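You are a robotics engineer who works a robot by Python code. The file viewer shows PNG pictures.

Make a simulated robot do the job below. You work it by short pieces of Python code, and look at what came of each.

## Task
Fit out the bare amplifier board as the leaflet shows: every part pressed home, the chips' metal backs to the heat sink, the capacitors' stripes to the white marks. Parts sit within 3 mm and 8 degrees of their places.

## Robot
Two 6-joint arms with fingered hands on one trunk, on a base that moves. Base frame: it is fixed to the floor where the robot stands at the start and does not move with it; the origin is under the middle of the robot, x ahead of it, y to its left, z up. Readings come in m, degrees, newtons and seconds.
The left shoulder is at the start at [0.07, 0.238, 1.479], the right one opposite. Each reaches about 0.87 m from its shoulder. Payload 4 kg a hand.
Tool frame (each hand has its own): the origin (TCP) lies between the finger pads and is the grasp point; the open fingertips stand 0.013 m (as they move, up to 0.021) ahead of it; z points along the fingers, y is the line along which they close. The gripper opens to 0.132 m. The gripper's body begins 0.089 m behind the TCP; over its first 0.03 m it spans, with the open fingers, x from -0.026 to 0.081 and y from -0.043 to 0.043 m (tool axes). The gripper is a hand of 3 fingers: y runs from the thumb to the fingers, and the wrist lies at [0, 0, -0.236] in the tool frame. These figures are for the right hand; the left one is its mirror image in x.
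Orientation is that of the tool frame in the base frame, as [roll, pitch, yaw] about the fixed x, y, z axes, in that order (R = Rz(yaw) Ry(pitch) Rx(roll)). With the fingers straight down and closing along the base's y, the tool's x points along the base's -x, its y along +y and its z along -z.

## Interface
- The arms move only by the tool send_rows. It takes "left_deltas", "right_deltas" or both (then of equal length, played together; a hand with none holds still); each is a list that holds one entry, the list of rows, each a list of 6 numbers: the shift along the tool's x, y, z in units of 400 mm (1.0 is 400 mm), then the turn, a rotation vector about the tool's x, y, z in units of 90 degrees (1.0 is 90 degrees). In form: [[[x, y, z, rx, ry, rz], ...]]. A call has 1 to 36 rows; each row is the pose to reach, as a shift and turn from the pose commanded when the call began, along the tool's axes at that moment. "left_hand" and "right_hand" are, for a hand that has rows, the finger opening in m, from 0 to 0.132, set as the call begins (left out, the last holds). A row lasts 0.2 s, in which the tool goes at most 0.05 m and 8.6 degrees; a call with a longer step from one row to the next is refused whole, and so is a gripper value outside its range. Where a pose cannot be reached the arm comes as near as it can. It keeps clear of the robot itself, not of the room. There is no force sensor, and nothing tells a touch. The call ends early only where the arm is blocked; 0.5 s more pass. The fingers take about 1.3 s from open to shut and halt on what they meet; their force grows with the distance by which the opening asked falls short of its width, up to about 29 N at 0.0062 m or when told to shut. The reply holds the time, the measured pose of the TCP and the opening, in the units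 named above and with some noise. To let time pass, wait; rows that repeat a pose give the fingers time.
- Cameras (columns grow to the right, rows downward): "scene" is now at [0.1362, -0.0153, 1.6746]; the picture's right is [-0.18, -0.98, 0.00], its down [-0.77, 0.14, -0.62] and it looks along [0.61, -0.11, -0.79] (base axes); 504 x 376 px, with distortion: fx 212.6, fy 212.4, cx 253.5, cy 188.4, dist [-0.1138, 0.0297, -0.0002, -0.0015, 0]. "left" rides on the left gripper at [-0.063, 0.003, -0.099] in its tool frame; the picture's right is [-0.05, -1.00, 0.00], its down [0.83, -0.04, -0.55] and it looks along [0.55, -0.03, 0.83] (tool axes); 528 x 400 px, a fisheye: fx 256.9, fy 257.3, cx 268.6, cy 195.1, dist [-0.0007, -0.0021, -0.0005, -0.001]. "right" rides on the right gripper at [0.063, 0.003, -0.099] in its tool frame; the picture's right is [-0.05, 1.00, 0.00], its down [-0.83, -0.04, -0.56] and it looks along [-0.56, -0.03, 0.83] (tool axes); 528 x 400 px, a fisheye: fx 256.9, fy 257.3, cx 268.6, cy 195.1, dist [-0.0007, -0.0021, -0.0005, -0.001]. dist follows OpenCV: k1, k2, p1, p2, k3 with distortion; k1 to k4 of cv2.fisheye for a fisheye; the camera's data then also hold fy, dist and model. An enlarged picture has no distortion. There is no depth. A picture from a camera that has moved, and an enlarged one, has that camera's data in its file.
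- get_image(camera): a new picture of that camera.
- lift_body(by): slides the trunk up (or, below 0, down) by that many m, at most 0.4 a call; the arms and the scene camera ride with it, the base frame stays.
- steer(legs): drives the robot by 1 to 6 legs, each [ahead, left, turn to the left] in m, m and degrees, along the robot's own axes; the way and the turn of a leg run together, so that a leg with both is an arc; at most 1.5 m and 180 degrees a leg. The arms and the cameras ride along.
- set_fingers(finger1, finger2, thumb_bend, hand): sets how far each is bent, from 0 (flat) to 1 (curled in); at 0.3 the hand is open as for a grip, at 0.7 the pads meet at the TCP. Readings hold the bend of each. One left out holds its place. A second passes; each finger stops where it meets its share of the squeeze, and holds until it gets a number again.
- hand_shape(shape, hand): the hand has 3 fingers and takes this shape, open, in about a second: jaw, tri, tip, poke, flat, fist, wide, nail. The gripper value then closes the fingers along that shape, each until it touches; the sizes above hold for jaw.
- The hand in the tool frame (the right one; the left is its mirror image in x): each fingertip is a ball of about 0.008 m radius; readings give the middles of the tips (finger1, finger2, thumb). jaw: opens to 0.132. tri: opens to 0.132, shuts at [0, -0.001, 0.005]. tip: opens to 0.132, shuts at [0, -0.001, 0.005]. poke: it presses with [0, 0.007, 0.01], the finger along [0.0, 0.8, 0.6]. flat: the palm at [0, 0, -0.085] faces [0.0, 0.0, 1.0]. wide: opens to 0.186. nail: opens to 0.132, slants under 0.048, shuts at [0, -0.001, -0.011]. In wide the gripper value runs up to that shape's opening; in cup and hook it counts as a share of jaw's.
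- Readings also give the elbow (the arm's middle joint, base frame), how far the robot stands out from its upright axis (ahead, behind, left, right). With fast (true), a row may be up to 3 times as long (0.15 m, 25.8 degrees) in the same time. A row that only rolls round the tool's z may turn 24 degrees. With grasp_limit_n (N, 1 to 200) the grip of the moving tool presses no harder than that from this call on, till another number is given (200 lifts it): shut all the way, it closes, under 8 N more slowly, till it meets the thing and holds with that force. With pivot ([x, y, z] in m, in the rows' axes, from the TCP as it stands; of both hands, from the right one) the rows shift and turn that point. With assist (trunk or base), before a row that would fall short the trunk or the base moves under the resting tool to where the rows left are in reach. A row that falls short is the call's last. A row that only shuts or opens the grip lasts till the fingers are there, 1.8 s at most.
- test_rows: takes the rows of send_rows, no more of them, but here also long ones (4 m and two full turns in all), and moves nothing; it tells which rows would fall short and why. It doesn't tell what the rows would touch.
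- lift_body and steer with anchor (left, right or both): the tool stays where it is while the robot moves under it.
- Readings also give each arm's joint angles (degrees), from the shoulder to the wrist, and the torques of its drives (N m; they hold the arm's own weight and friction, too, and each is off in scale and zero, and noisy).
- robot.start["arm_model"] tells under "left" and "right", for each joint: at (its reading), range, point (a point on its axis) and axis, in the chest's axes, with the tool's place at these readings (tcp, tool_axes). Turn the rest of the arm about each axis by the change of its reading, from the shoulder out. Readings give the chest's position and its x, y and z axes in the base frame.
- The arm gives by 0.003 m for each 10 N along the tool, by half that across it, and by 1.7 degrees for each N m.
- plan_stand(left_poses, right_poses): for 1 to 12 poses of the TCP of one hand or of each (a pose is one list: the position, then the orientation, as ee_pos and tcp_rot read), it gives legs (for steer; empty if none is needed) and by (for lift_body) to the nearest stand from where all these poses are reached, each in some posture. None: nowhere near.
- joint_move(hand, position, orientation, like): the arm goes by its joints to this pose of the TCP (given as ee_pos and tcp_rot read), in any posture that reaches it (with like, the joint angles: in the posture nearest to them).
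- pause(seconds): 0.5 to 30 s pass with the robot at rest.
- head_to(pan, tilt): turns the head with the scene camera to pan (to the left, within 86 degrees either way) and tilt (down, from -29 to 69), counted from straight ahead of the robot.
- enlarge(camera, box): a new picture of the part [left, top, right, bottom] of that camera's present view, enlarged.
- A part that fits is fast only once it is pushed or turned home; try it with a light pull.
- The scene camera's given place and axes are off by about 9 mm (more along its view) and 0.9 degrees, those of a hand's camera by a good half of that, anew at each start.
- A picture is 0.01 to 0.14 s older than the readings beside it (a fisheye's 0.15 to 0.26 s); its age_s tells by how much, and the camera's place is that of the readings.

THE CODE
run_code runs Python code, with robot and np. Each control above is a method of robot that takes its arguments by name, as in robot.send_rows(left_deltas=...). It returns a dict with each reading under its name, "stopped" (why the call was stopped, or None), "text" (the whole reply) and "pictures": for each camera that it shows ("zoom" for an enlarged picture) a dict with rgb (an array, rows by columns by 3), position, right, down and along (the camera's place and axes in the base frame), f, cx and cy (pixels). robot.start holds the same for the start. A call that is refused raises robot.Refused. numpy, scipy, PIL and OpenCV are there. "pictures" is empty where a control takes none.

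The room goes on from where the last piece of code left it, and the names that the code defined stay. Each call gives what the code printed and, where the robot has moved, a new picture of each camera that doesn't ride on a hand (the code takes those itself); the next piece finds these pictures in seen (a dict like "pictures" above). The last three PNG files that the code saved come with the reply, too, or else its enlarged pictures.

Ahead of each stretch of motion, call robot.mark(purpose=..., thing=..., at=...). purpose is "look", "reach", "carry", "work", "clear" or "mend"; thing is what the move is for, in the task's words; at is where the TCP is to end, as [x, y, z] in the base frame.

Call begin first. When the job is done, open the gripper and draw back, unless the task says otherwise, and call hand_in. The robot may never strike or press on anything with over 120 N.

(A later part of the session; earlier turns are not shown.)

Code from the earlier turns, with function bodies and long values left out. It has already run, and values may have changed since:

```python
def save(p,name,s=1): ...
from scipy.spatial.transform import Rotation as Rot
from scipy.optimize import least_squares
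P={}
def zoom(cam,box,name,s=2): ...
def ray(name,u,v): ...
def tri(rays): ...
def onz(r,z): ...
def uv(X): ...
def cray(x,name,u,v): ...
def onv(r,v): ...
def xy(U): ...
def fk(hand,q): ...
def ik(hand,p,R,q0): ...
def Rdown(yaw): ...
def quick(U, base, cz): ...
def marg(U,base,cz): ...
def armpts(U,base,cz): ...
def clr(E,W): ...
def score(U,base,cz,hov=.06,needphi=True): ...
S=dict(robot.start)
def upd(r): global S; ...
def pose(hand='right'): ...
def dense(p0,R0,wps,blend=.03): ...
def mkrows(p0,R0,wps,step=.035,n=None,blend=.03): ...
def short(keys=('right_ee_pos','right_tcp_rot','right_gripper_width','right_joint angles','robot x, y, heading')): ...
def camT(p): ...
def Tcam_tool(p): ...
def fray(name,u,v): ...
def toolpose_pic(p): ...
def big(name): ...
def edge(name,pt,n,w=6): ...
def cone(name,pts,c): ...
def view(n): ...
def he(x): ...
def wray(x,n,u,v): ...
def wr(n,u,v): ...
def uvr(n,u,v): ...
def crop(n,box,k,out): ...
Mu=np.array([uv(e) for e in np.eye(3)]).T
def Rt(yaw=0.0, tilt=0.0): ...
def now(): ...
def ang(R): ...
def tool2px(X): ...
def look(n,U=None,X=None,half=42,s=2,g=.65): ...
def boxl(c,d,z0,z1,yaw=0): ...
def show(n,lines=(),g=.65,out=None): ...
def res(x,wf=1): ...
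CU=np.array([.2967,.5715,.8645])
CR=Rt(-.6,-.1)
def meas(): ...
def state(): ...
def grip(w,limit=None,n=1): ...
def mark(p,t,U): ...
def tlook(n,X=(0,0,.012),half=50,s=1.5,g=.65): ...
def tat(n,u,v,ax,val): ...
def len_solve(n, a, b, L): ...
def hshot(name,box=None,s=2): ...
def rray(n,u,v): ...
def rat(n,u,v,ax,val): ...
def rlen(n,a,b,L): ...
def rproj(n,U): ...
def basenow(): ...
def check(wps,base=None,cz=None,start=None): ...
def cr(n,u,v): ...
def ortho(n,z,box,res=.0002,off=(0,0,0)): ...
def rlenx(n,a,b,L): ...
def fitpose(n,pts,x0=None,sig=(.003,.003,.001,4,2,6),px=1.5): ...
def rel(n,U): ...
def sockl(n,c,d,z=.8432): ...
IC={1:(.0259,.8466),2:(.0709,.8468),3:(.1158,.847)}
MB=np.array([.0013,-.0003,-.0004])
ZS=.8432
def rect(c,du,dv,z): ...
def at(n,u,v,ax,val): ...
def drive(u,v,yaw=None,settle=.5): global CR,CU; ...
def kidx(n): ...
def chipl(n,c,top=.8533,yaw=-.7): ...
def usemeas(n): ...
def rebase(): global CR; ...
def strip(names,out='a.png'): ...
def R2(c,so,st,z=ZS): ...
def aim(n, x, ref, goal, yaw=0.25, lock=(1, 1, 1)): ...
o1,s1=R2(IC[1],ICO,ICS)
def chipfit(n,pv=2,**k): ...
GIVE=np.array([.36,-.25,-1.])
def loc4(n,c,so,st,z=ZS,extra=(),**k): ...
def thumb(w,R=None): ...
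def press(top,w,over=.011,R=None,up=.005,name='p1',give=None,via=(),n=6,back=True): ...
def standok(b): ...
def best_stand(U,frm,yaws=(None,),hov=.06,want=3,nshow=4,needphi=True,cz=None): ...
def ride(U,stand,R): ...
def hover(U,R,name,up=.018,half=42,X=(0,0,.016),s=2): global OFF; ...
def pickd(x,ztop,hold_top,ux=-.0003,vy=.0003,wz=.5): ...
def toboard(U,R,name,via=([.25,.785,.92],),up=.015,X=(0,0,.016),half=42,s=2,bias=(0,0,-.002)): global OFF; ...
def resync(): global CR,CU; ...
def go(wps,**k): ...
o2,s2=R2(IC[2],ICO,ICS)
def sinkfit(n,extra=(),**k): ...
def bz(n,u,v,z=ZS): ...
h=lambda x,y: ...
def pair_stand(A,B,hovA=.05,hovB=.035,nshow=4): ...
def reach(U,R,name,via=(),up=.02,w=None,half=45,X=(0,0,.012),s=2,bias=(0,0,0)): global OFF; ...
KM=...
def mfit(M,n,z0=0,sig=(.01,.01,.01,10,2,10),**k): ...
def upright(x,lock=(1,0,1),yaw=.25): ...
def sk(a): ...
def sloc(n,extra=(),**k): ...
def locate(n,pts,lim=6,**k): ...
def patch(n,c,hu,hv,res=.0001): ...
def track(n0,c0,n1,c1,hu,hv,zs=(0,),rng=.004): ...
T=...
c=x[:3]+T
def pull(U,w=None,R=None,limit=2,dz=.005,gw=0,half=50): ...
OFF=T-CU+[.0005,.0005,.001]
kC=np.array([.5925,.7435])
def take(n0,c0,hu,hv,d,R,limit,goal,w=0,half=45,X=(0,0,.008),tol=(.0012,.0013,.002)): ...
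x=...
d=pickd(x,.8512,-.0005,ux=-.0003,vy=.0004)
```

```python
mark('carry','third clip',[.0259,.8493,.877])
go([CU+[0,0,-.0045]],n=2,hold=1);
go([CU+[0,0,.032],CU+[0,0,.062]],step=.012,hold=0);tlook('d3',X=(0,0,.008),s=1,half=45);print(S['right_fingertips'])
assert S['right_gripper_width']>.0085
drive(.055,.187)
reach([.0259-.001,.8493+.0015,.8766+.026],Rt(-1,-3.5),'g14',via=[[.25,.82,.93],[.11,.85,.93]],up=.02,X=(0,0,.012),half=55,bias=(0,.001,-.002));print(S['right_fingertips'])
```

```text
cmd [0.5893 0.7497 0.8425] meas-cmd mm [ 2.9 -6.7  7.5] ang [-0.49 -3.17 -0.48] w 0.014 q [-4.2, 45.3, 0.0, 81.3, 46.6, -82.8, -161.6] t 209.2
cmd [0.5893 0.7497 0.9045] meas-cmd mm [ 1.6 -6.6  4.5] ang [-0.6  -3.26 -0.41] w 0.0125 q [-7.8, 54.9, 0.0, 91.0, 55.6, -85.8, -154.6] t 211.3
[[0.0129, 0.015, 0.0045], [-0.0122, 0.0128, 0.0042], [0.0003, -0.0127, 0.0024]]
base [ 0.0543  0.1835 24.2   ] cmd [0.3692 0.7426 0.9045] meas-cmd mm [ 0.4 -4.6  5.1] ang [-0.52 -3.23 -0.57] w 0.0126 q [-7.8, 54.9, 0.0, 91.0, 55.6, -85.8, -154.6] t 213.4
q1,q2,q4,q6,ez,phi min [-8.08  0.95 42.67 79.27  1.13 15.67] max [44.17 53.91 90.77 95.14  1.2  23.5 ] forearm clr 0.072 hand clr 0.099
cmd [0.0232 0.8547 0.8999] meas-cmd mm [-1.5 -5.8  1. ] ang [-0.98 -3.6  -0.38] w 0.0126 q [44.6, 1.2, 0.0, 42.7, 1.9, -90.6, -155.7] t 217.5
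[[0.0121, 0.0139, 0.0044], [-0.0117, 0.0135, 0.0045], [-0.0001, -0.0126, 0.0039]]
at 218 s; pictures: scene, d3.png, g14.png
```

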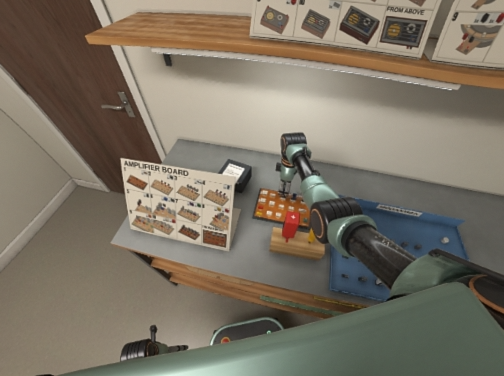

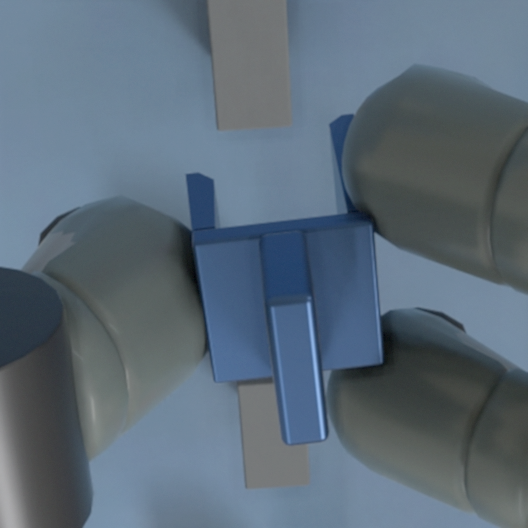

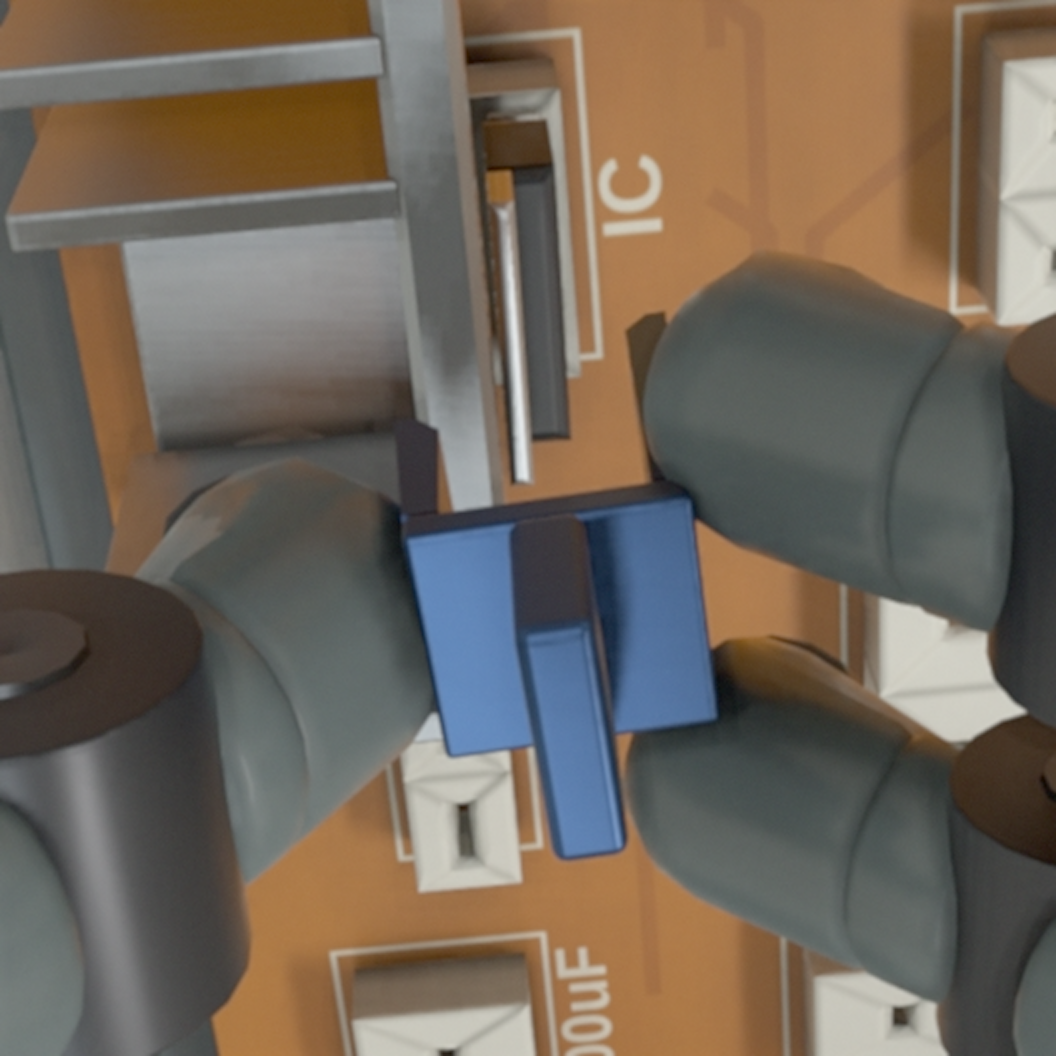

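```python
T=sloc('g14',fr=(381,56),gt=(9,234),gr=(397,200),extra=[(o1['nf'],(577,32)),(o1['ff'],(599,355)),((-.0511,.8173,.843),(900,1017))])
x=mfit(KM,'g14',0,sig=(.01,.01,.01,10,4,10),nb=(405,538),nf=(691,498),ff=(717,720),fb=(448,756),tnb=(521,632),tnf=(590,624),tf=(594,856),bl=(395,421),fl=(665,313))
print('BR',[bz('g14',*p) for p in[(419,892),(521,881),(465,830)]])
U,Rn=aim('g14',x,(0,0,-.015),[.0259,.8491,.8766-.015],lock=(1,.6,1));print(U,ang(Rn),U-CU)
assert np.abs((U-CU)[:2]).max()<.006
go([(U+[0,.0008,.022],Rn),U+[0,.0008,.016]],n=5,blend=.002,hold=2);tlook('g15',X=(0,0,.012),s=1.5,half=55);print(S['right_joint torques'])
```

```text
g14 TCP in board frame [0.0234 0.8486 0.9002] minus reading [ 0.4  0.  -0.3] minus cmd [ 0.2 -6.1  0.3] rms 1.4
g14 pos mm [ 1.53 -2.04  1.06] rot u,v,z [-1.12 -0.61  4.18] rms 4.515
BR [array([-0.0319,  0.8598]), array([-0.0317,  0.8509]), array([-0.0258,  0.8552])]
[0.0242 0.8573 0.8753] [-4.9151 -2.3892  0.4669] [ 0.001   0.0026 -0.0246]
cmd [0.0242 0.8581 0.8913] meas-cmd mm [ 0.3 -5.9  1.8] ang [-4.91 -2.54 -0.12] w 0.0128 q [44.3, 1.7, 0.0, 41.8, 2.2, -88.4, -152.2] t 219.1
[13.01, 1.38, 0.28, 5.55, 0.08, -0.1, 0.03]
at 219 s; pictures: scene, g15.png
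```

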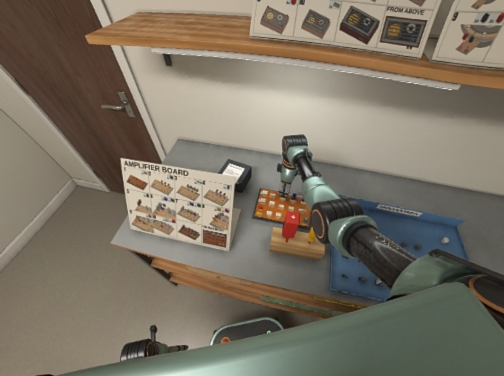

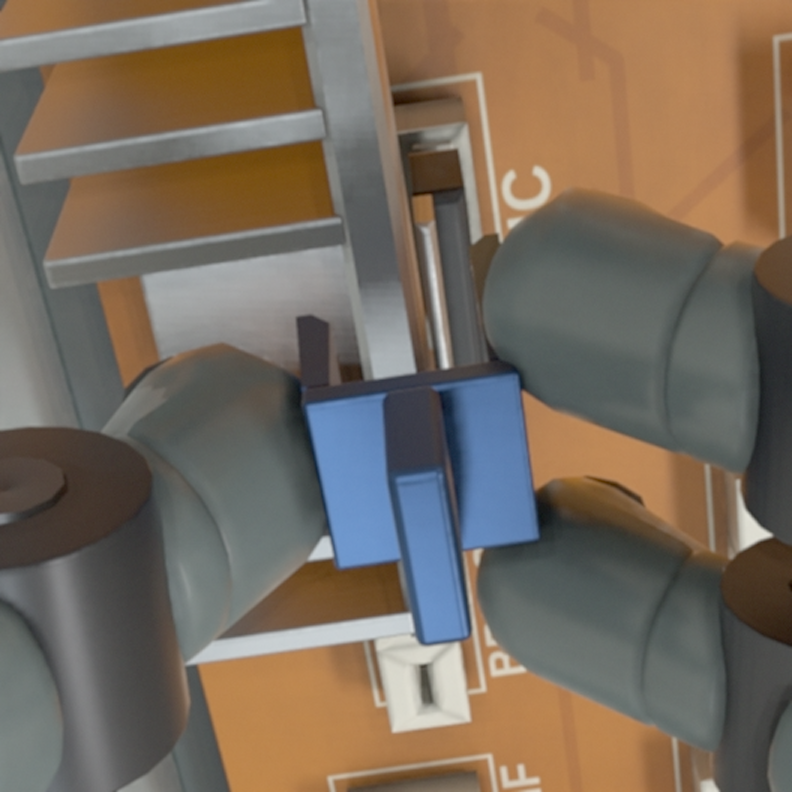

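```python
T=sloc('g15',er=(304,9),ft=(17,170),fr=(323,123),gt=(47,275),gr=(342,231),extra=[(o1['nf'],(478,76)),((-.0319,.8598,ZS),(392,732)),((-.0317,.8509,ZS),(471,722))])
x=mfit(KM,'g15',0,sig=(.01,.01,.01,10,4,10),nb=(304,404),nf=(519,373),ff=(538,540),fb=(337,569),tnb=(391,476),tnf=(443,470),tf=(446,642),bl=(296,317),fl=(498,235))
U,Rn=aim('g15',x,(0,0,-.015),[.0259,.8492,.8766-.015],lock=(0,0,0));print(U,U-CU)
assert np.abs((U-CU)[:2]).max()<.004
mark('work','third clip',U)
go([U+[0,.0002,.011],U+[0,0,.005],U+[0,0,-.002]],n=7,blend=.001,hold=1);tlook('g16',X=(0,0,.012),s=1.5,half=55);print(S['right_joint torques'],S['right_fingertips'])
```

```text
g15 TCP in board frame [0.0272 0.8522 0.8918] minus reading [ 1.3  0.3 -0.8] minus cmd [ 3.  -6.   0.5] rms 1.0
g15 pos mm [ 1.31 -2.18  1.02] rot u,v,z [ 0.04 -0.59  0.43] rms 3.3899999999999997
[0.0215 0.8573 0.875 ] [-0.0028 -0.0008 -0.0163]
cmd [0.0215 0.8573 0.873 ] meas-cmd mm [ 0.9 -5.1  2.6] ang [-4.95 -2.54 -0.08] w 0.0122 q [46.3, 1.3, 0.0, 34.9, 2.0, -83.6, -152.1] t 220.8
[12.54, 0.06, 0.24, 4.93, 0.04, 0.26, 0.05] [[0.0125, 0.0143, 0.0047], [-0.012, 0.0128, 0.0046], [0.0, -0.0137, 0.0032]]
at 221 s; pictures: scene, g16.png
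```

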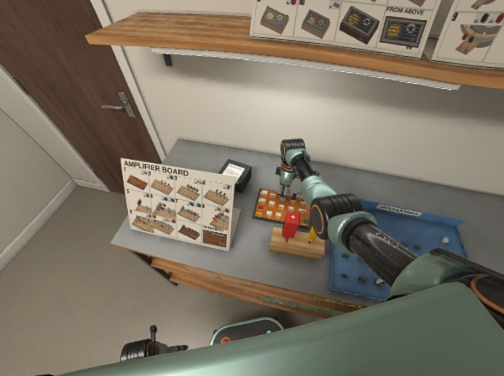

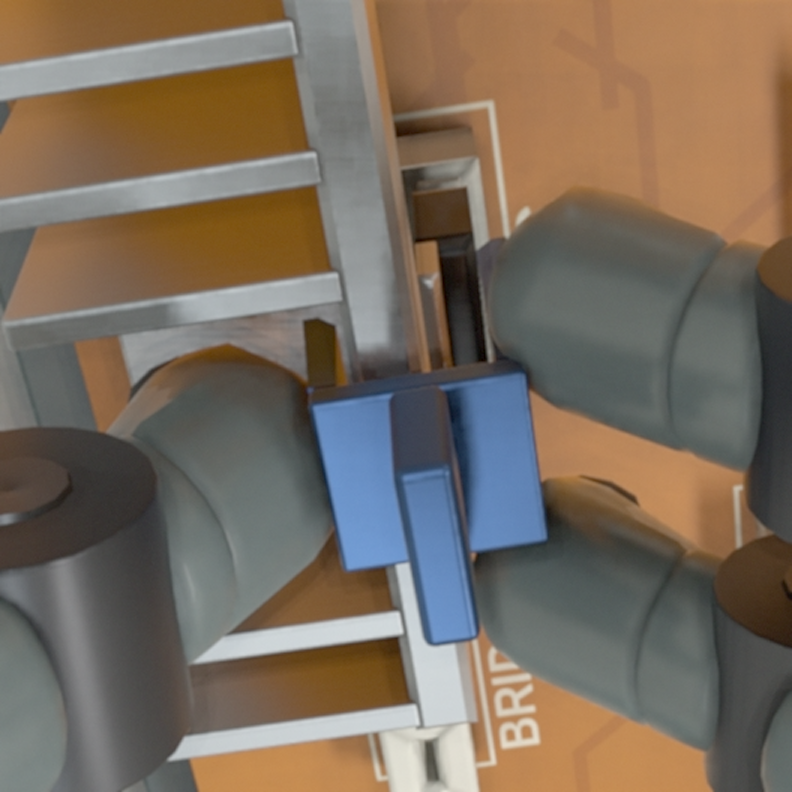

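```python
T=sloc('g16',er=(296,37),fr=(318,166),gt=(6,335),gr=(340,286),hr=(401,623),ir=(417,715),extra=[(o1['nf'],(491,103))])
x=mfit(KM,'g16',0,sig=(.01,.01,.01,10,6,10),nb=(311,405),nf=(526,372),ff=(547,541),fb=(344,571),tnb=(397,475),tnf=(449,468),tf=(454,641),bl=(303,321));c=x[:3]+T;print(c)
assert abs(c[0]-.0259)<.0017 and c[2]<.8785
OFF=T-CU-[0,0,.001];Uc=CU+[.0259-c[0],0,.002]
go([Uc],n=1,hold=0,quiet=True);go([Uc+[0,0,.001]],n=1,grip=.026,hold=2,quiet=True)
Up=press([.0259,.8488,.888],.026,over=.010,up=.006,R=Rt(0,-2),via=[Uc+[0,0,.032]],give=(.38,-.33,-1))
go([Up+[0,0,.003],Up+[.002,.018,.009]],step=.008,blend=.003,hold=1);tlook('g17',X=(0,0,.035),s=1.5,half=50);usemeas('g17')
```

```text
g16 TCP in board frame [0.0245 0.8525 0.8748] minus reading [ 0.9  0.5 -0.5] minus cmd [ 3.1 -4.9  1.8] rms 1.0
g16 pos mm [ 0.75 -2.54  0.33] rot u,v,z [0.94 0.4  0.8 ] rms 2.7
[0.0253 0.8499 0.8751]
cmd [0.0266 0.829  0.8906] meas-cmd mm [-1.9 -1.1 11.2] ang [ 0.11 -0.96 -0.19] w 0.0269 q [36.4, 0.4, 0.0, 56.9, 0.6, -94.3, -156.1] t 226.1
[4.26, 1.49, 0.25, 1.33, -0.4, -1.6, 0.09]
cmd [0.0248 0.8503 0.9096] meas-cmd mm [ 1.9 -5.9  2.3] ang [-0.03 -2.23 -0.55] w 0.026 q [41.2, 1.3, 0.0, 50.8, 1.3, -94.1, -156.6] t 227.8
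at 228 s; pictures: scene, p1.png, g17.png
```

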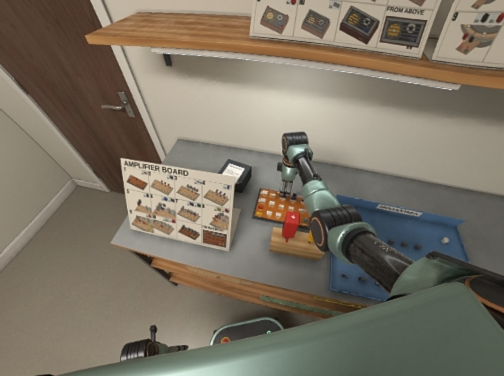

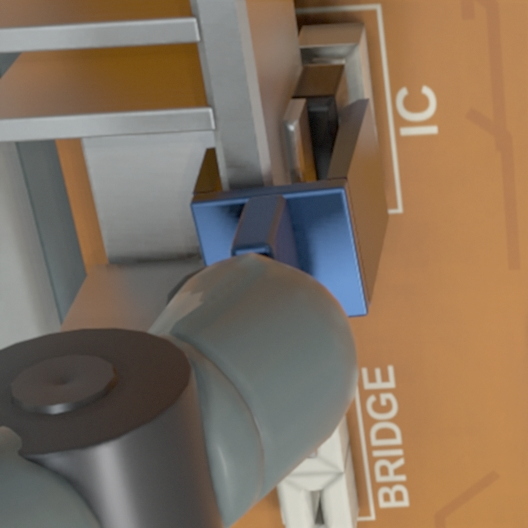

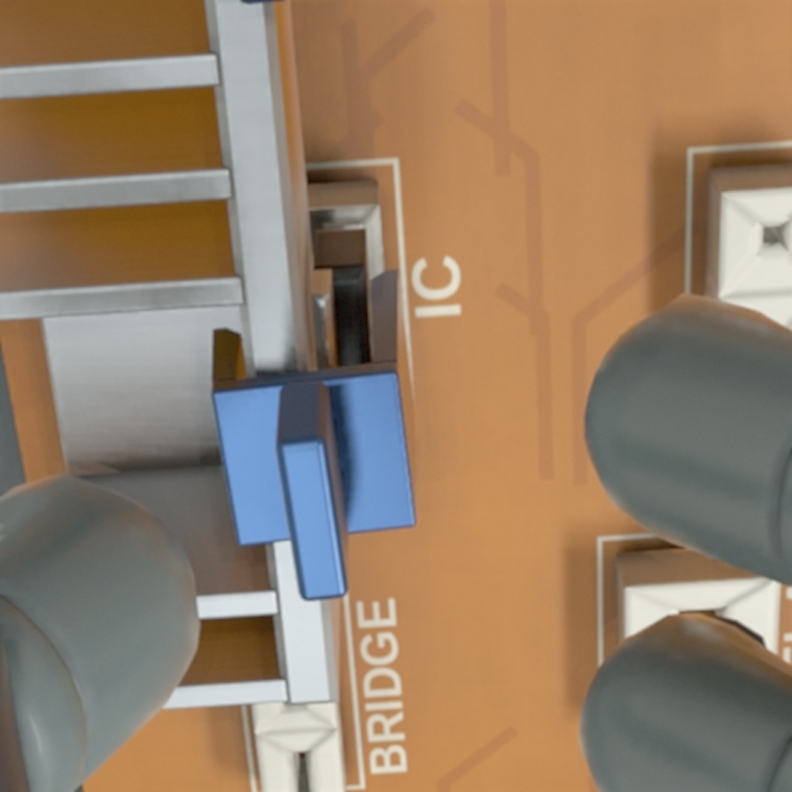

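```python
T=sloc('g17',er=(217,69),fr=(230,183),gr=(242,290),hr=(277,602),ir=(287,690),extra=[(o1['nf'],(396,161))])
x=mfit(KM,'g17',-.03,sig=(.01,.01,.01,10,10,10),nb=(214,392),nf=(399,372),ff=(416,525),fb=(240,545),tnb=(279,445),tnf=(326,441),tf=(323,597),bl=(213,330),fl=(397,270));c=x[:3]+T;print(c)
OFF=T-CU+[0,0,.0005];mark('work','third clip',[c[0],c[1],.8875])
pull([c[0],c[1],.8875],w=.016)
for n,nm,p,xx,e in[('f2','tDIP',(352,592),.0095,((268,605),(437,585))),('f1','tDIP',(260,632),.0095,((176,655),(345,615))),('f6','tDIP',(400,712),.0095,((332,728),(473,703))),('f6','tPIP',(140,850),.0115,((35,893),(240,820))),('f3','tPIP',(112,768),.0115,((5,812),(218,745))),
 ('f2','fDIP',(772,463),.021,((695,470),(851,465))),('f3','fDIP',(740,530),.021,((673,535),(807,532))),('f3','fPIP',(960,655),.023,((858,645),(1056,668))),('f6','fDIP',(900,603),.021,((834,607),(966,605)))]:
    print(n,nm,tat(n,*p,'x',xx),'r',round(np.linalg.norm(tat(n,*e[0],'x',xx)-tat(n,*e[1],'x',xx))/2,4),P[n]['S']['right_fingertips'][2 if nm[0]=='t' else 0])
```

```text
g17 TCP in board frame [0.0289 0.8437 0.91  ] minus reading [ 0.9 -0.4 -1.5] minus cmd [ 4.1 -6.7  0.4] rms 0.9
g17 pos mm [ -3.16   5.63 -34.86] rot u,v,z [-0.13 -0.05  3.07] rms 3.165
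[0.0258 0.8493 0.8751]
cmd [0.0217 0.856  0.8866] meas-cmd mm [ 0.8 -6.3  0.7] ang [-0.03 -2.29 -0.62] w 0.0002 q [44.0, 1.1, 0.0, 41.4, 1.1, -87.7, -156.6] t 230.2
tips [[0.0116, 0.0092, 0.0067], [-0.0115, 0.0075, 0.0056], [-0.0003, -0.0096, 0.0036]] [0.69, 0.7, 0.7]
cmd [0.0217 0.856  0.8916] meas-cmd mm [ 1.  -4.8  0.6] ang [-0.01 -2.25 -0.53] w 0.0002 q [43.8, 1.1, 0.0, 42.6, 1.2, -88.6, -156.6] t 231.3
f2 tDIP [ 0.0095 -0.0185 -0.0151] r 0.0088 [0.0009, -0.0076, 0.0033]
f1 tDIP [ 0.0095 -0.0284 -0.0152] r 0.0089 [0.0006, -0.0188, 0.004]
f6 tDIP [ 0.0095 -0.0287 -0.0149] r 0.0087 [0.0004, -0.018, 0.0039]
f6 tPIP [ 0.0115 -0.0471 -0.0439] r 0.0092 [0.0004, -0.018, 0.0039]
f3 tPIP [ 0.0115 -0.0394 -0.0414] r 0.0095 [0.0009, -0.0076, 0.0033]
f2 fDIP [ 0.021   0.0252 -0.013 ] r 0.0076 [0.0115, 0.0086, 0.0061]
f3 fDIP [ 0.021   0.0252 -0.0134] r 0.0075 [0.0115, 0.0086, 0.0061]
f3 fPIP [ 0.023   0.0376 -0.0458] r 0.0076 [0.0115, 0.0086, 0.0061]
f6 fDIP [ 0.021   0.0333 -0.0142] r 0.0076 [0.0123, 0.0183, 0.0045]
at 231 s; pictures: scene, a.png
```

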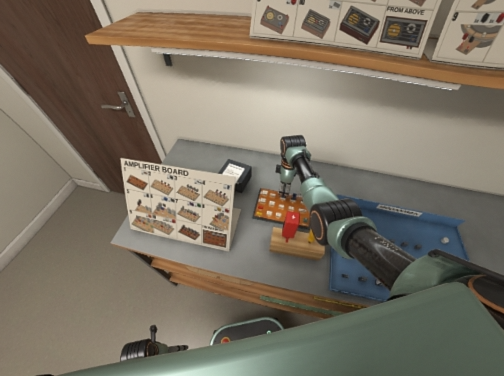

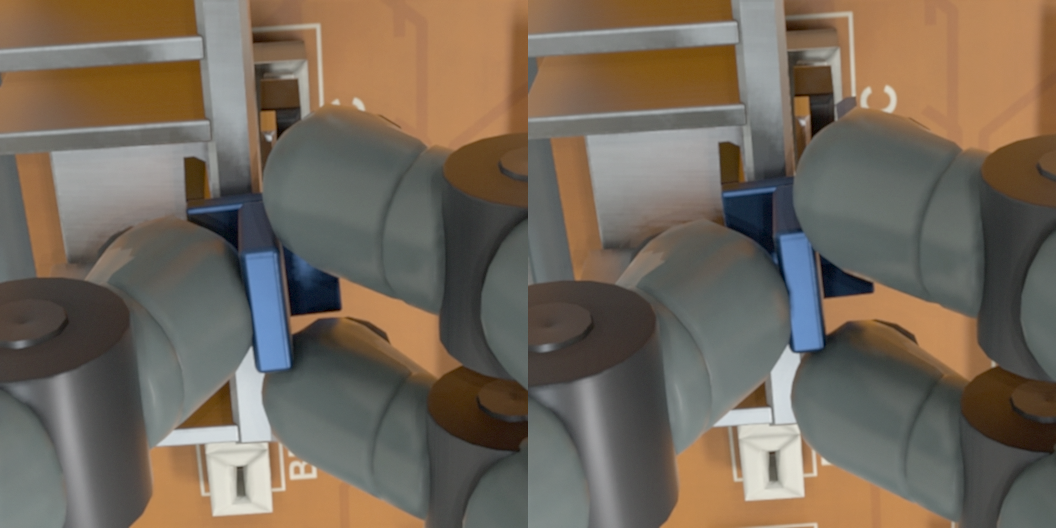

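```python
def handpts(w):
    out=[]
    for x,ch in[(0,[(-(.0085+w/2),.004,.0084),(-(.019+w/2),-.015,.0092),(-.039-.37*w,-.042,.0105),(-.036,-.095,.013)])]+[(s*.012,[(.008+w/2,.005,.0075),(.024+w/2,-.0135,.0088),(.0376+.35*w,-.046,.0105),(.034,-.095,.012)]) for s in(1,-1)]:
        for a,b in zip(ch[:-1],ch[1:]):
            for t in np.linspace(0,1,7): y,z,r=np.array(a)*(1-t)+np.array(b)*t;out.append((x,y,z,r))
    return np.array(out)
OBST={'sink':((.002,.849,.84),(.140,.8775,.875)),'board':((-.08,.73,.8),(.15,.885,.8356))}
for i in(1,2,3):
    u=IC[i][0];OBST[f'clip{i}']=((u-.007,.8418,.85),(u+.007,.857,.877));OBST[f'tab{i}']=((u-.007,.8475,.87),(u+.007,.8513,.888));OBST[f'chip{i}']=((u-.011,.843,.835),(u+.011,.85,.865))
SK0={'C1':(-.0562,.859),'C2':(-.0561,.8173),'BR':(-.0201,.8554),'RL':(-.0163,.8114),'F1':(.0258,.8057),'F2':(.0681,.8058),'TONE':(.116,.8059),'A3':(-.0575,.7793),'A1':(-.0575,.7485),'O1':(-.0175,.7616),'O2':(.0205,.7618),'VOL':(.0605,.762),'BASS':(.0966,.7621),'TREB':(.1324,.7623)}
DIM={'C1':(.02,.02,.8815),'C2':(.02,.02,.8815),'BR':(.022,.006,.862),'RL':(.02,.016,.861),'F1':(.017,.008,.859),'F2':(.017,.008,.859),'TONE':(.03,.006,.866),'A3':(.019,.005,.859),'A1':(.019,.005,.859),'O1':(.018,.012,.861),'O2':(.018,.012,.861),'VOL':(.018,.018,.858),'BASS':(.018,.018,.858),'TREB':(.018,.018,.858)}
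ORDER=['C1','C2','BR','RL','F1','F2','TONE','A3','A1','O1','O2','VOL','BASS','TREB']
def hclear(U,R,w,placed):
    H=handpts(w);p=H[:,:3]@(Mu@R).T+U;res={}
    for k,(lo,hi) in OBST.items(): res[k]=(np.linalg.norm(np.maximum(0,np.maximum(np.array(lo)-p,p-np.array(hi))),axis=1)-H[:,3]).min()
    for k in ORDER:
        c=np.array(SK0[k]);du,dv,zt=DIM[k]
        if k not in placed:
            du,dv,zt=(.005,.005,.853) if k in('VOL','BASS','TREB') else (du+.003,dv+.003,.8432)
        if k in placed and k in('C1','C2','VOL','BASS','TREB'): d=np.hypot(np.maximum(0,np.linalg.norm(p[:,:2]-c,axis=1)-du/2),np.maximum(0,p[:,2]-zt))
        else: d=np.linalg.norm(np.c_[np.maximum(0,np.abs(p[:,:2]-c)-[du/2,dv/2]),np.maximum(0,p[:,2]-zt)],axis=1)
        res[k]=(d-H[:,3]).min()
    k=min(res,key=res.get);return f'{k}:{res[k]*1000:.1f}'
for i,k in enumerate(ORDER):
    du,dv,zt=DIM[k];w=dv-.001;pl=ORDER[:i];out=[]
    for tilt in(-3,5,12,20):
        R=Rt(0,tilt);g=np.r_[SK0[k],zt-.0055];U=g-Mu@R@[0,0,.0045];Up=np.r_[SK0[k],zt]-thumb(w+.007,R)
        out.append(f'{tilt}: {hclear(U,R,w,pl)} {hclear(U,R,w+.007,pl)} p {hclear(Up,R,w+.007,pl)}')
    print(k,' | '.join(out))
best_stand([.4229,.5732,.868],basenow(),want=4,nshow=2,hov=.045);best_stand([-.0562,.859,.879],np.array([.2,.15,24]),want=4,nshow=2,hov=.03)
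```

```text
C1 -3: C1:24.6 C1:25.3 p C1:38.5 | 5: C1:23.8 C2:24.4 p C2:34.7 | 12: C1:21.7 C1:21.8 p C2:29.6 | 20: C1:19.3 C1:18.9 p C2:23.9
C2 -3: C1:-0.2 C1:-3.4 p C1:22.7 | 5: C1:2.6 C1:-0.5 p C1:23.9 | 12: C1:4.7 C1:1.6 p C1:24.4 | 20: C1:6.6 C1:3.5 p A3:23.9
BR -3: sink:3.4 sink:5.1 p C2:5.9 | 5: sink:3.4 C2:4.7 p C2:5.7 | 12: sink:3.3 C2:4.7 p C2:5.8 | 20: BR:3.1 BR:4.2 p C2:5.8
RL -3: RL:5.2 BR:5.5 p RL:18.0 | 5: RL:4.5 RL:6.3 p O1:14.9 | 12: RL:2.7 RL:4.4 p O1:10.6 | 20: RL:0.7 RL:2.3 p O1:6.3
F1 -3: tab1:-5.3 tab1:-8.1 p tab1:13.0 | 5: tab1:1.5 tab1:-0.7 p O2:14.1 | 12: F1:2.0 F1:3.9 p O2:10.9 | 20: F1:0.6 F1:2.4 p O2:7.8
F2 -3: tab2:-5.4 tab2:-8.1 p VOL:11.2 | 5: tab2:1.5 tab2:-0.7 p VOL:8.1 | 12: F2:2.0 F2:3.9 p VOL:5.3 | 20: F2:0.6 VOL:0.5 p VOL:1.5
TONE -3: tab3:-0.4 tab3:-3.1 p tab3:17.2 | 5: tab3:5.8 tab3:3.5 p TREB:14.8 | 12: TONE:8.2 clip3:8.0 p TREB:12.3 | 20: TONE:6.7 TREB:7.0 p TREB:8.8
A3 -3: C2:-9.6 C2:-9.6 p C2:6.5 | 5: C2:-5.4 C2:-6.7 p C2:10.3 | 12: C2:-0.6 C2:-3.2 p A1:10.2 | 20: A3:0.8 C2:1.7 p A1:6.6
A1 -3: A3:3.2 A3:0.4 p A1:16.0 | 5: A1:3.3 A3:2.9 p A1:16.0 | 12: A1:2.1 A1:4.0 p A1:16.0 | 20: A1:0.8 A1:2.5 p board:15.3
O1 -3: O1:5.3 O1:7.1 p O1:18.0 | 5: O1:4.7 O1:6.5 p O1:18.0 | 12: O1:3.2 O1:4.8 p O1:18.0 | 20: O1:1.4 O1:2.9 p board:13.8
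O2 -3: O2:5.3 O2:7.1 p O2:18.0 | 5: O2:4.7 O2:6.5 p O2:18.0 | 12: O2:3.2 O2:4.8 p O2:18.0 | 20: O2:1.4 O2:2.9 p board:13.8
VOL -3: VOL:6.1 F2:3.7 p VOL:5.2 | 5: VOL:6.1 board:7.2 p VOL:5.2 | 12: board:5.5 board:4.8 p VOL:5.2 | 20: board:3.3 board:2.1 p VOL:5.2
BASS -3: TONE:4.0 TONE:1.6 p BASS:5.2 | 5: BASS:6.1 TONE:5.7 p BASS:5.2 | 12: board:5.5 board:4.8 p BASS:5.2 | 20: board:3.3 board:2.1 p BASS:5.2
TREB -3: TONE:3.2 TONE:0.6 p TREB:5.2 | 5: TREB:6.1 TONE:4.9 p TREB:5.2 | 12: board:5.5 board:4.8 p TREB:5.2 | 20: board:3.3 board:2.1 p TREB:5.2
0.148 3.9 [ 0.19   0.135 24.2  ] [-23.9  43.1 112.5  79.1   1.2  36.1]
0.15 4.9 [ 0.19  0.12 24.2 ] [-20.9  42.2 110.   80.3   1.2  34.2]
0.211 4.1 [-0.005  0.195 24.2  ] [46.3 -1.1 35.1 76.1  1.2 25.2]
0.225 6.4 [-0.02   0.195 24.2  ] [43.9  0.2 39.5 78.1  1.2 24.1]
at 231 s; pictures: none, as the robot has not moved
```

```python
cA=np.array([.4232,.5732]);st=[.19,.13]
mark('clear','third clip',CU+[0,0,.025])
go([CU+[0,0,.03]],grip=.034,n=3,hold=0,quiet=True)
mark('reach','first capacitor',[*cA,.868])
w=ride(np.r_[cA,.915]-OFF,st,Rt(-.7,-1));W=[[.10,.85,.925],[.26,.78,.925],w];print(w[0]);check(W);go(W,blend=.06,hold=0)
drive(*st)
reach([*cA,.887],Rt(-.7,-1),'k1',up=.012,X=(0,0,.022),half=55,s=2)
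```

```text
[0.2835 0.6333 0.9141]
q1,q2,q4,q6,ez,phi min [-22.8    0.88  47.11  81.99   1.12  18.58] max [ 43.95  51.44 117.69  97.07   1.19  41.74] forearm clr 0.075 hand clr 0.064
cmd [0.2835 0.6333 0.9141] meas-cmd mm [-1.4 -4.   4.5] ang [-0.61 -1.27 -0.46] w 0.0335 q [-24.0, 53.4, 0.0, 119.2, 48.0, -86.0, -132.2] t 236.3
base [ 0.1915  0.1279 24.2   ] cmd [0.4207 0.5777 0.9141] meas-cmd mm [ 0.7 -3.   3.3] ang [-0.54 -1.2  -0.4 ] w 0.0335 q [-24.0, 53.4, 0.0, 119.2, 48.0, -86.0, -132.2] t 238.2
q1,q2,q4,q6,ez,phi min [-22.78  44.66 113.36  81.31   1.17  36.97] max [-21.97  51.31 117.61  81.99   1.19  41.65] forearm clr 0.24 hand clr 0.218
cmd [0.4212 0.5765 0.8841] meas-cmd mm [-2.1 -1.9  4.5] ang [-0.5  -1.22 -0.45] w 0.0335 q [-22.7, 45.8, 0.0, 114.9, 41.9, -86.7, -137.7] t 239.3
at 239 s; pictures: scene, k1.png
```

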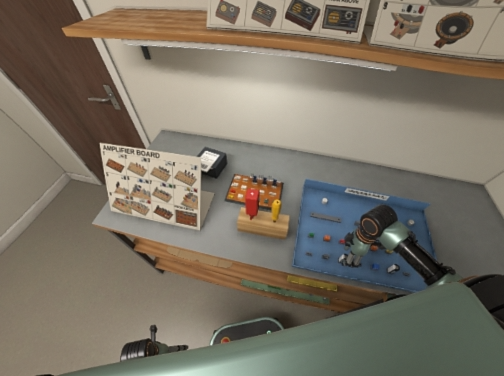

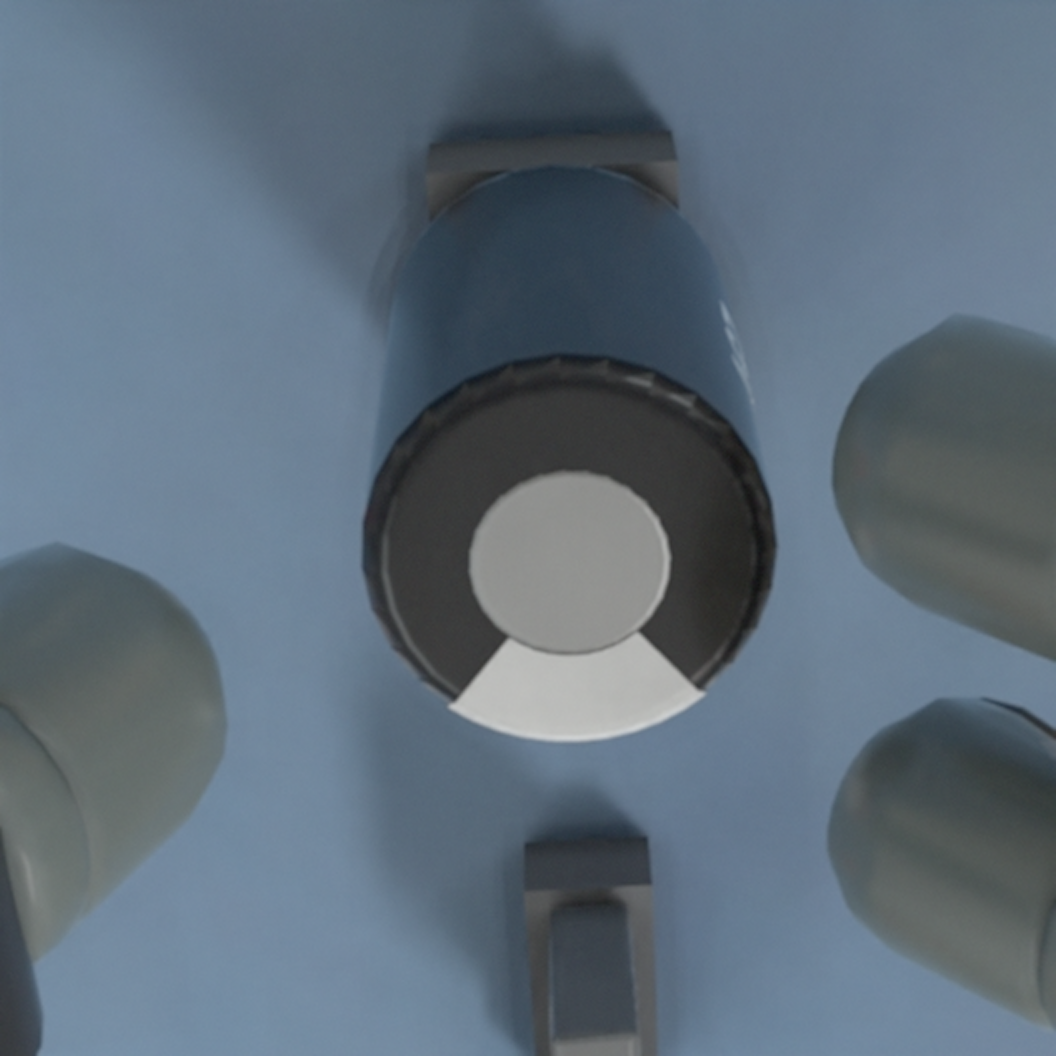

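```python
m=meas()[0]+MB;print(m);zt=.8702-m[2]
q=np.array([rat('k1',*p,'z',zt) for p in[(570,470),(670,560),(570,654),(470,562),(449,707),(706,693),(509,637),(638,631)]]);cc=q[:4].mean(0);print(cc,cc+m,(q-cc)[:,:2].round(4).tolist())
print([(rat('k1',*p,'z',zt-.001)-cc).round(4) for p in[(363,548),(776,545),(565,356)]])
print('bottom',rat('k1',555,166,'u',cc[0]+.011)+m,'holder',rat('k1',426,175,'z',.8318-m[2])+m,rat('k1',678,160,'z',.8318-m[2])+m,rat('k1',429,145,'z',.8245-m[2])+m)
print('bridge',[rat('k1',*p,'z',z-m[2])+m for p,z in[((526,890),.8318),((652,883),.8318),((554,1037),.8505),((635,1036),.8505)]])
```

```text
[0.4204 0.5743 0.8882]
[ 0.001  -0.0028 -0.018 ] [0.4215 0.5715 0.8702] [[0.006, -0.0003], [-0.0002, -0.0061], [-0.0062, 0.0004], [0.0004, 0.0061], [-0.0095, 0.0082], [-0.0096, -0.008], [-0.0048, 0.0041], [-0.0049, -0.0039]]
[array([ 0.0013,  0.0125, -0.001 ]), array([-0.0001, -0.0126, -0.001 ]), array([ 0.0127, -0.0005, -0.001 ])]
bottom [0.4325 0.5711 0.8249] holder [0.4344 0.5803 0.8318] [0.4343 0.5622 0.8318] [0.4345 0.5803 0.8245]
bridge [array([0.3727, 0.5773, 0.8318]), array([0.3726, 0.5665, 0.8318]), array([0.3708, 0.5753, 0.8505]), array([0.3704, 0.5688, 0.8505])]
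at 239 s; pictures: none, as the robot has not moved
```

```python
DIM['C1']=DIM['C2']=(.025,.025,.8815)
goal=np.array([0,-.0021,.0025]);d=cc-goal;print(d)
take('k1',cc,.011,.011,d,Rt(-.5,-1),10,goal,w=.016,half=50)
```

```text
[ 0.001  -0.0007 -0.0205]
match 0.89 off mm [-1.4  1.6  0.6]
then 0.88 [ 0.1 -1.  -0.3]
cmd [0.4208 0.5774 0.8643] meas-cmd mm [-1.  -2.3  3.9] ang [-0.55 -1.19 -0.46] w 0.0195 q [-21.8, 41.6, 0.0, 111.5, 38.6, -86.0, -141.2] t 242.9
tips [[0.0116, 0.0164, 0.0048], [-0.0118, 0.0153, 0.0039], [-0.0009, -0.0185, 0.0042]] [0.65, 0.66, 0.64]
at 243 s; pictures: scene, a.png
```

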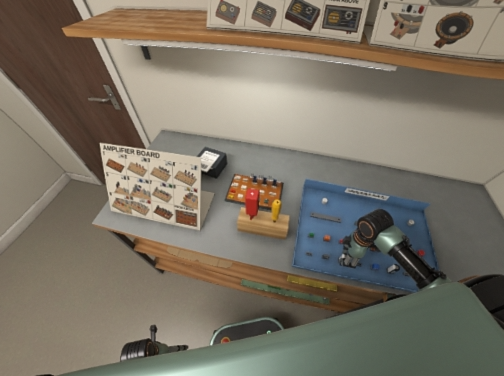

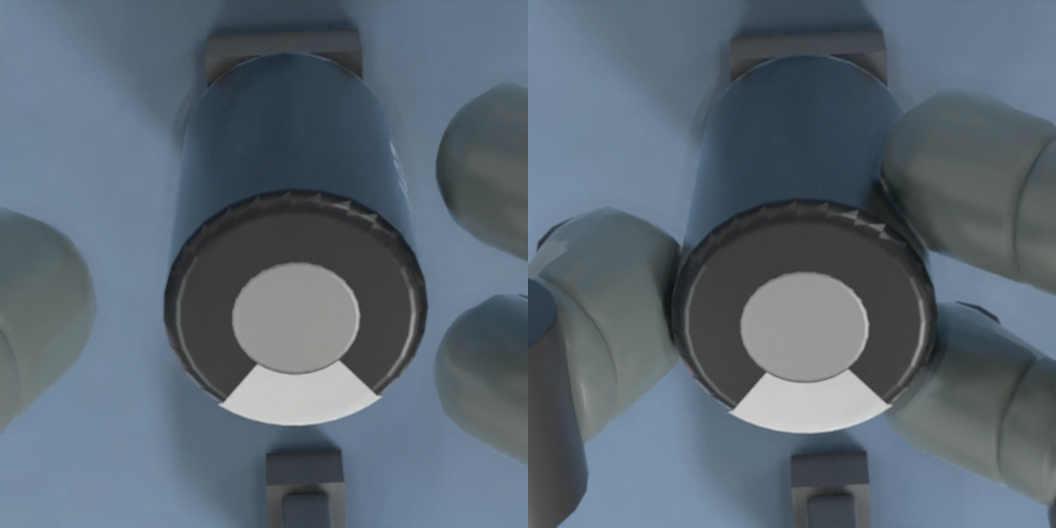

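```python
mark('carry','first capacitor',[*SK0['C1'],.879])
st=[-.025,.188];w=ride([.22,.80,.93],st,CR);W=[CU+[0,0,.025],CU+[0,.02,.06],w[0]];print(w[0]);check(W);check([[0,.815,.93],[-.056,.86,.915],[-.056,.86,.879]],base=[*st,24.2],start=[.22,.8,.93])
go(W,step=.028,blend=.02,hold=0);assert S['right_gripper_width']>.017
drive(*st)
reach([SK0['C1'][0],SK0['C1'][1]+.002,.898],Rt(0,-1),'k2',via=[[0,.815,.93]],up=.015,X=(0,0,.022),half=65,bias=(0,0,-.002))
```

```text
[0.4365 0.7399 0.93  ]
q1,q2,q4,q6,ez,phi min [-21.92  38.84  84.82  80.46   1.15  17.68] max [ 10.82  51.24 115.53  92.61   1.19  39.96] forearm clr 0.234 hand clr 0.218
q1,q2,q4,q6,ez,phi min [10.82  0.95 35.64 76.3   1.12 17.68] max [45.92 38.84 85.   98.65  1.19 23.45] forearm clr 0.04 hand clr 0.063
cmd [0.4365 0.7399 0.93  ] meas-cmd mm [-1.2 -2.2  1.7] ang [-0.5  -1.41 -0.42] w 0.0192 q [9.9, 39.7, 0.0, 86.5, 39.4, -98.6, -157.5] t 245.4
base [-0.0314  0.1872 24.7   ] cmd [0.2082 0.8013 0.93  ] meas-cmd mm [-0.3 -4.3  2.7] ang [-0.05 -1.32 -0.58] w 0.0192 q [9.9, 39.7, 0.0, 86.6, 39.4, -98.5, -157.5] t 247.6
q1,q2,q4,q6,ez,phi min [10.82  2.25 40.56 80.43  1.12 18.2 ] max [45.11 38.87 84.86 98.32  1.19 22.93] forearm clr 0.04 hand clr 0.066
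cmd [-0.0572  0.8656  0.8977] meas-cmd mm [ 0.6 -6.8 -0.3] ang [-0.04 -1.15 -0.48] w 0.0179 q [42.9, 2.1, 0.0, 45.1, 1.5, -89.2, -156.8] t 251.2
at 251 s; pictures: scene, k2.png
```

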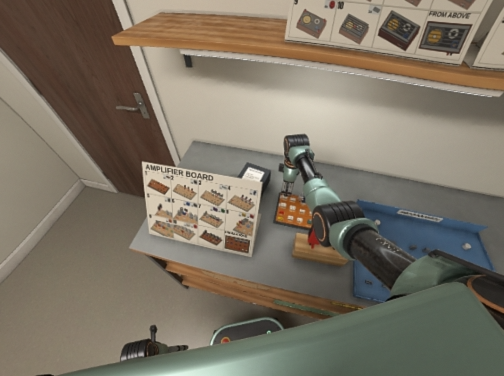

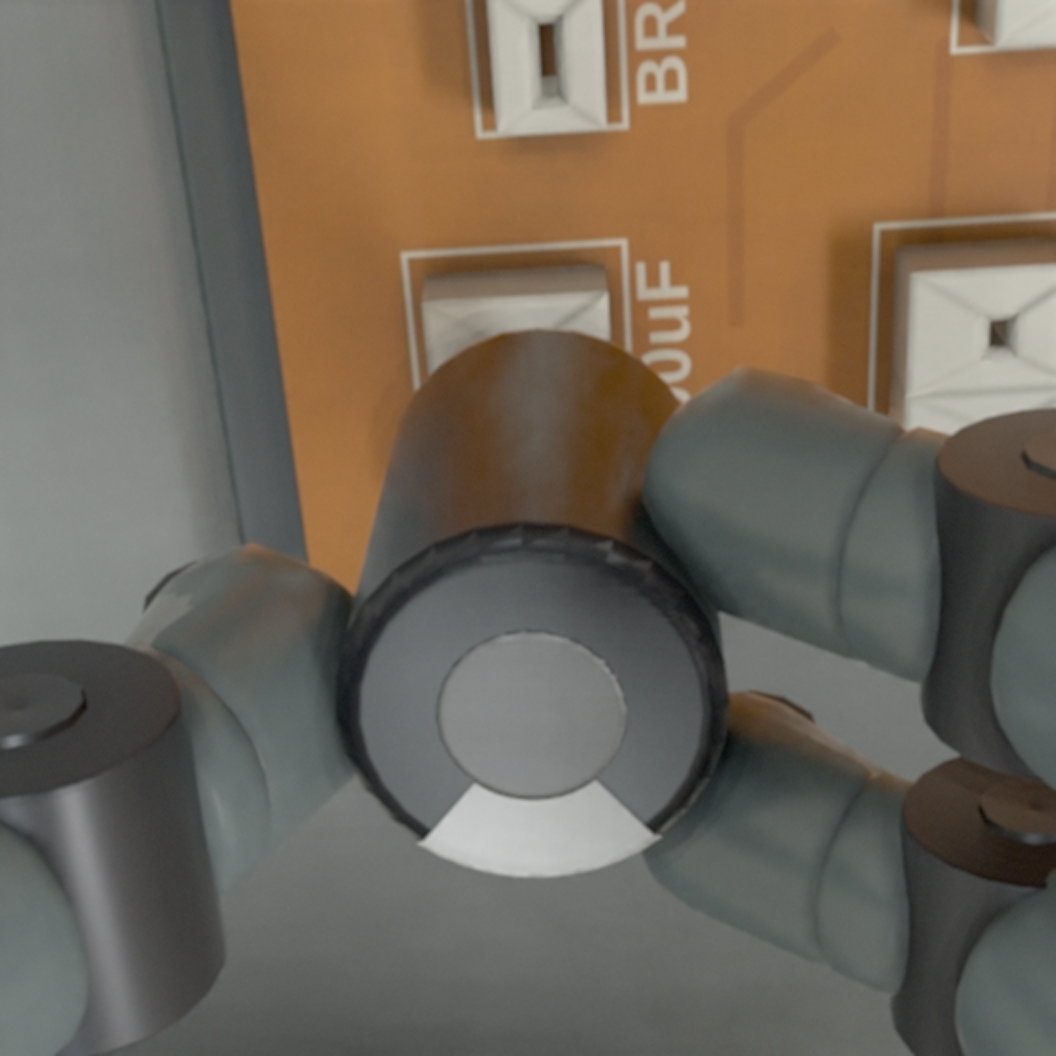

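```python
def roundfit(n,circles,pts=(),z0=0,sig=(.01,.01,.01,6,3,10),yaw0=0):
    o=rray(n,0,0)[0];C=[(np.array([rray(n,*p)[1] for p in ps]),r,z) for ps,r,z in circles];M=np.array([p[0] for p in pts],float).reshape(-1,3);I=np.array([p[1] for p in pts],float).reshape(-1,2);x0=np.array([0,0,z0,0,0,yaw0])
    def f(x):
        R=Rot.from_rotvec(np.radians(x[3:]));oo=R.inv().apply(o-x[:3]);out=[]
        for D,r,z in C:
            d=R.inv().apply(D);q=oo+d*((z-oo[2])/d[:,2])[:,None];out+=list((np.hypot(q[:,0],q[:,1])-r)/.00012)
        if len(M): out+=list(((rproj(n,R.apply(M)+x[:3])-I)/1.5).ravel())
        return np.r_[out,(x-x0)/sig]
    s=least_squares(f,x0,x_scale=[.001]*3+[1]*3);print(n,'pos mm',(s.x[:3]*1000).round(2),'rot',s.x[3:].round(2),'rms',np.sqrt((s.fun[:-6]**2).mean()).round(2));return s.x
WG=lambda a,b:[((-.0095,.0081,0),a),((-.0095,-.0081,0),b)]
x=roundfit('k1',[([(570,470),(670,560),(570,654),(470,562)],.0061,0),([(363,548),(776,545),(565,356)],.0126,-.001),([(555,166),(445,210),(670,200)],.0125,-.0375)],WG((449,707),(706,693)),-.018)
s_=rect(SK0['C1'],.0225,.0168,ZS)
T=locate('k2',[((-.0319,.8598,ZS),(495,136)),((-.0317,.8509,ZS),(607,131)),((-.0511,.8173,.842),(1000,333)),(s_['nb'],(423,301)),(s_['nf'],(610,289))])
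x=roundfit('k2',[([(532,630),(627,712),(534,799),(438,715)],.0061,0),([(336,700),(728,700),(530,523)],.0126,-.001),([(540,330),(440,368),(660,378)],.0125,-.0375)],WG((419,844),(660,835)),.002)
U,Rn=aim('k2',x,(0,0,-.042),[*SK0['C1'],.8815-.042],lock=(1,.6,1));print(U,ang(Rn),U-CU)
```

```text
k1 pos mm [  1.42  -2.81 -17.04] rot [-0.47 -1.14 -0.33] rms 0.59
k2 TCP in board frame [-0.0552  0.8589  0.8959] minus reading [ 0.1  0.4 -1. ] minus cmd [ 2.1 -6.7 -1.7] rms 2.6
k2 pos mm [ 0.99 -0.31  3.76] rot [-2.    0.21 -0.1 ] rms 0.82
[-0.0592  0.8661  0.8795] [ 0.347   1.0014 -0.129 ] [-0.002   0.0005 -0.0182]
at 251 s; pictures: none, as the robot has not moved
```

```python
go([(U+[0,0,.009],Rn),U+[0,0,.003]],n=5,blend=.002,hold=1);tlook('d2',X=(0,0,.018),s=1,half=65)
mark('work','first capacitor',U)
go([U,U+GIVE*.006],n=4,limit=18,hold=1);tlook('d3',X=(0,0,.018),s=1,half=65);print(S['right_joint torques'],S['right_fingertips']);strip(['d2','d3'])
```

```text
cmd [-0.0592  0.8661  0.8825] meas-cmd mm [ 0.8 -5.1  1.8] ang [ 0.24  0.91 -0.35] w 0.0182 q [41.8, 1.8, 0.0, 44.6, 0.7, -85.7, -156.8] t 252.9
cmd [-0.057   0.8646  0.8735] meas-cmd mm [ 0.1 -4.7  4.1] ang [ 0.2   0.93 -0.36] w 0.0185 q [42.1, 1.8, 0.0, 42.8, 0.7, -84.1, -156.9] t 254.2
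[9.3, 2.35, 0.24, 3.35, -0.23, 0.11, 0.01] [[0.012, 0.0154, 0.0041], [-0.0121, 0.0129, 0.0038], [-0.0001, -0.0174, 0.0042]]
at 254 s; pictures: scene, a.png
```

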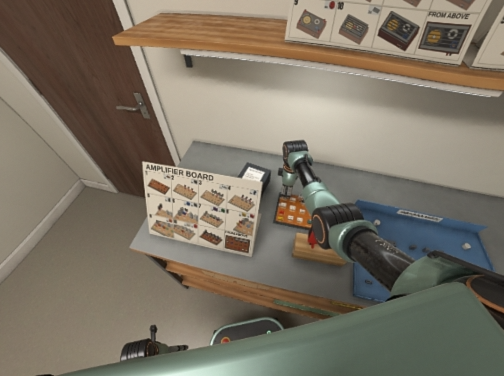

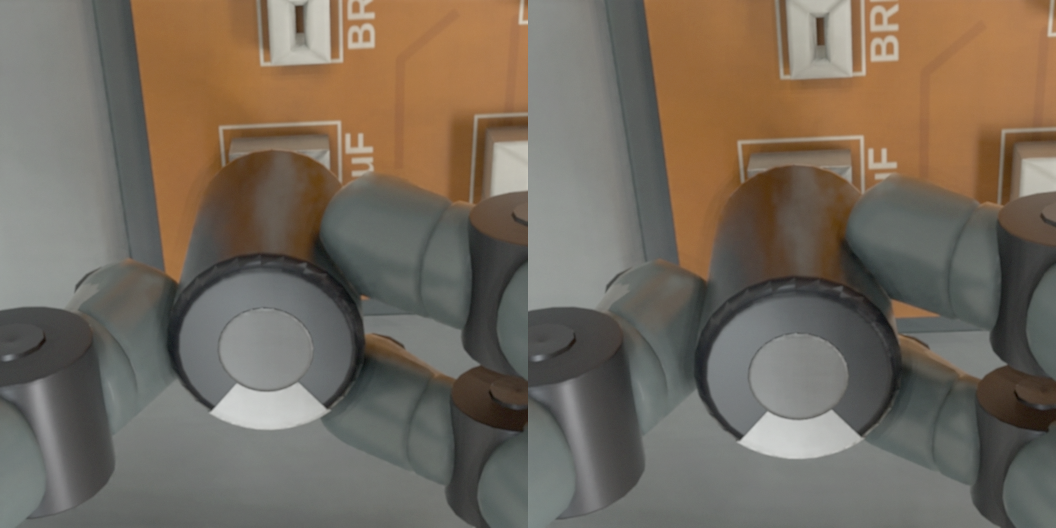

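```python
OFF=np.array([.002,-.006,-.0005])
go([U+[0,0,.001]],n=2,grip=.032,limit=5,hold=1,quiet=True)
Up=press([*SK0['C1'],.8815],.032,over=.013,up=.010,R=Rt(0,-1),via=[U+[0,0,.028]],give=(.36,-.33,-1),n=7)
go([Up+[0,0,.004],Up+[.002,.02,.011]],step=.008,blend=.003,hold=1);tlook('k3',X=(0,0,.035),s=1.5,half=60);usemeas('k3')
```

```text
cmd [-0.0535  0.8363  0.882 ] meas-cmd mm [ 1.4 -5.5  0.7] ang [-0.13 -1.11 -0.57] w 0.0323 q [35.5, 1.4, 0.0, 55.1, 1.1, -91.8, -156.1] t 259.3
[10.98, 0.52, 0.26, 4.81, -0.06, -0.05, 0.08]
cmd [-0.0562  0.8606  0.906 ] meas-cmd mm [ 2.1 -5.4 -0.3] ang [-0.04 -1.27 -0.6 ] w 0.031 q [41.3, 2.2, 0.0, 49.4, 1.7, -92.0, -156.7] t 261.0
at 261 s; pictures: scene, p1.png, k3.png
```

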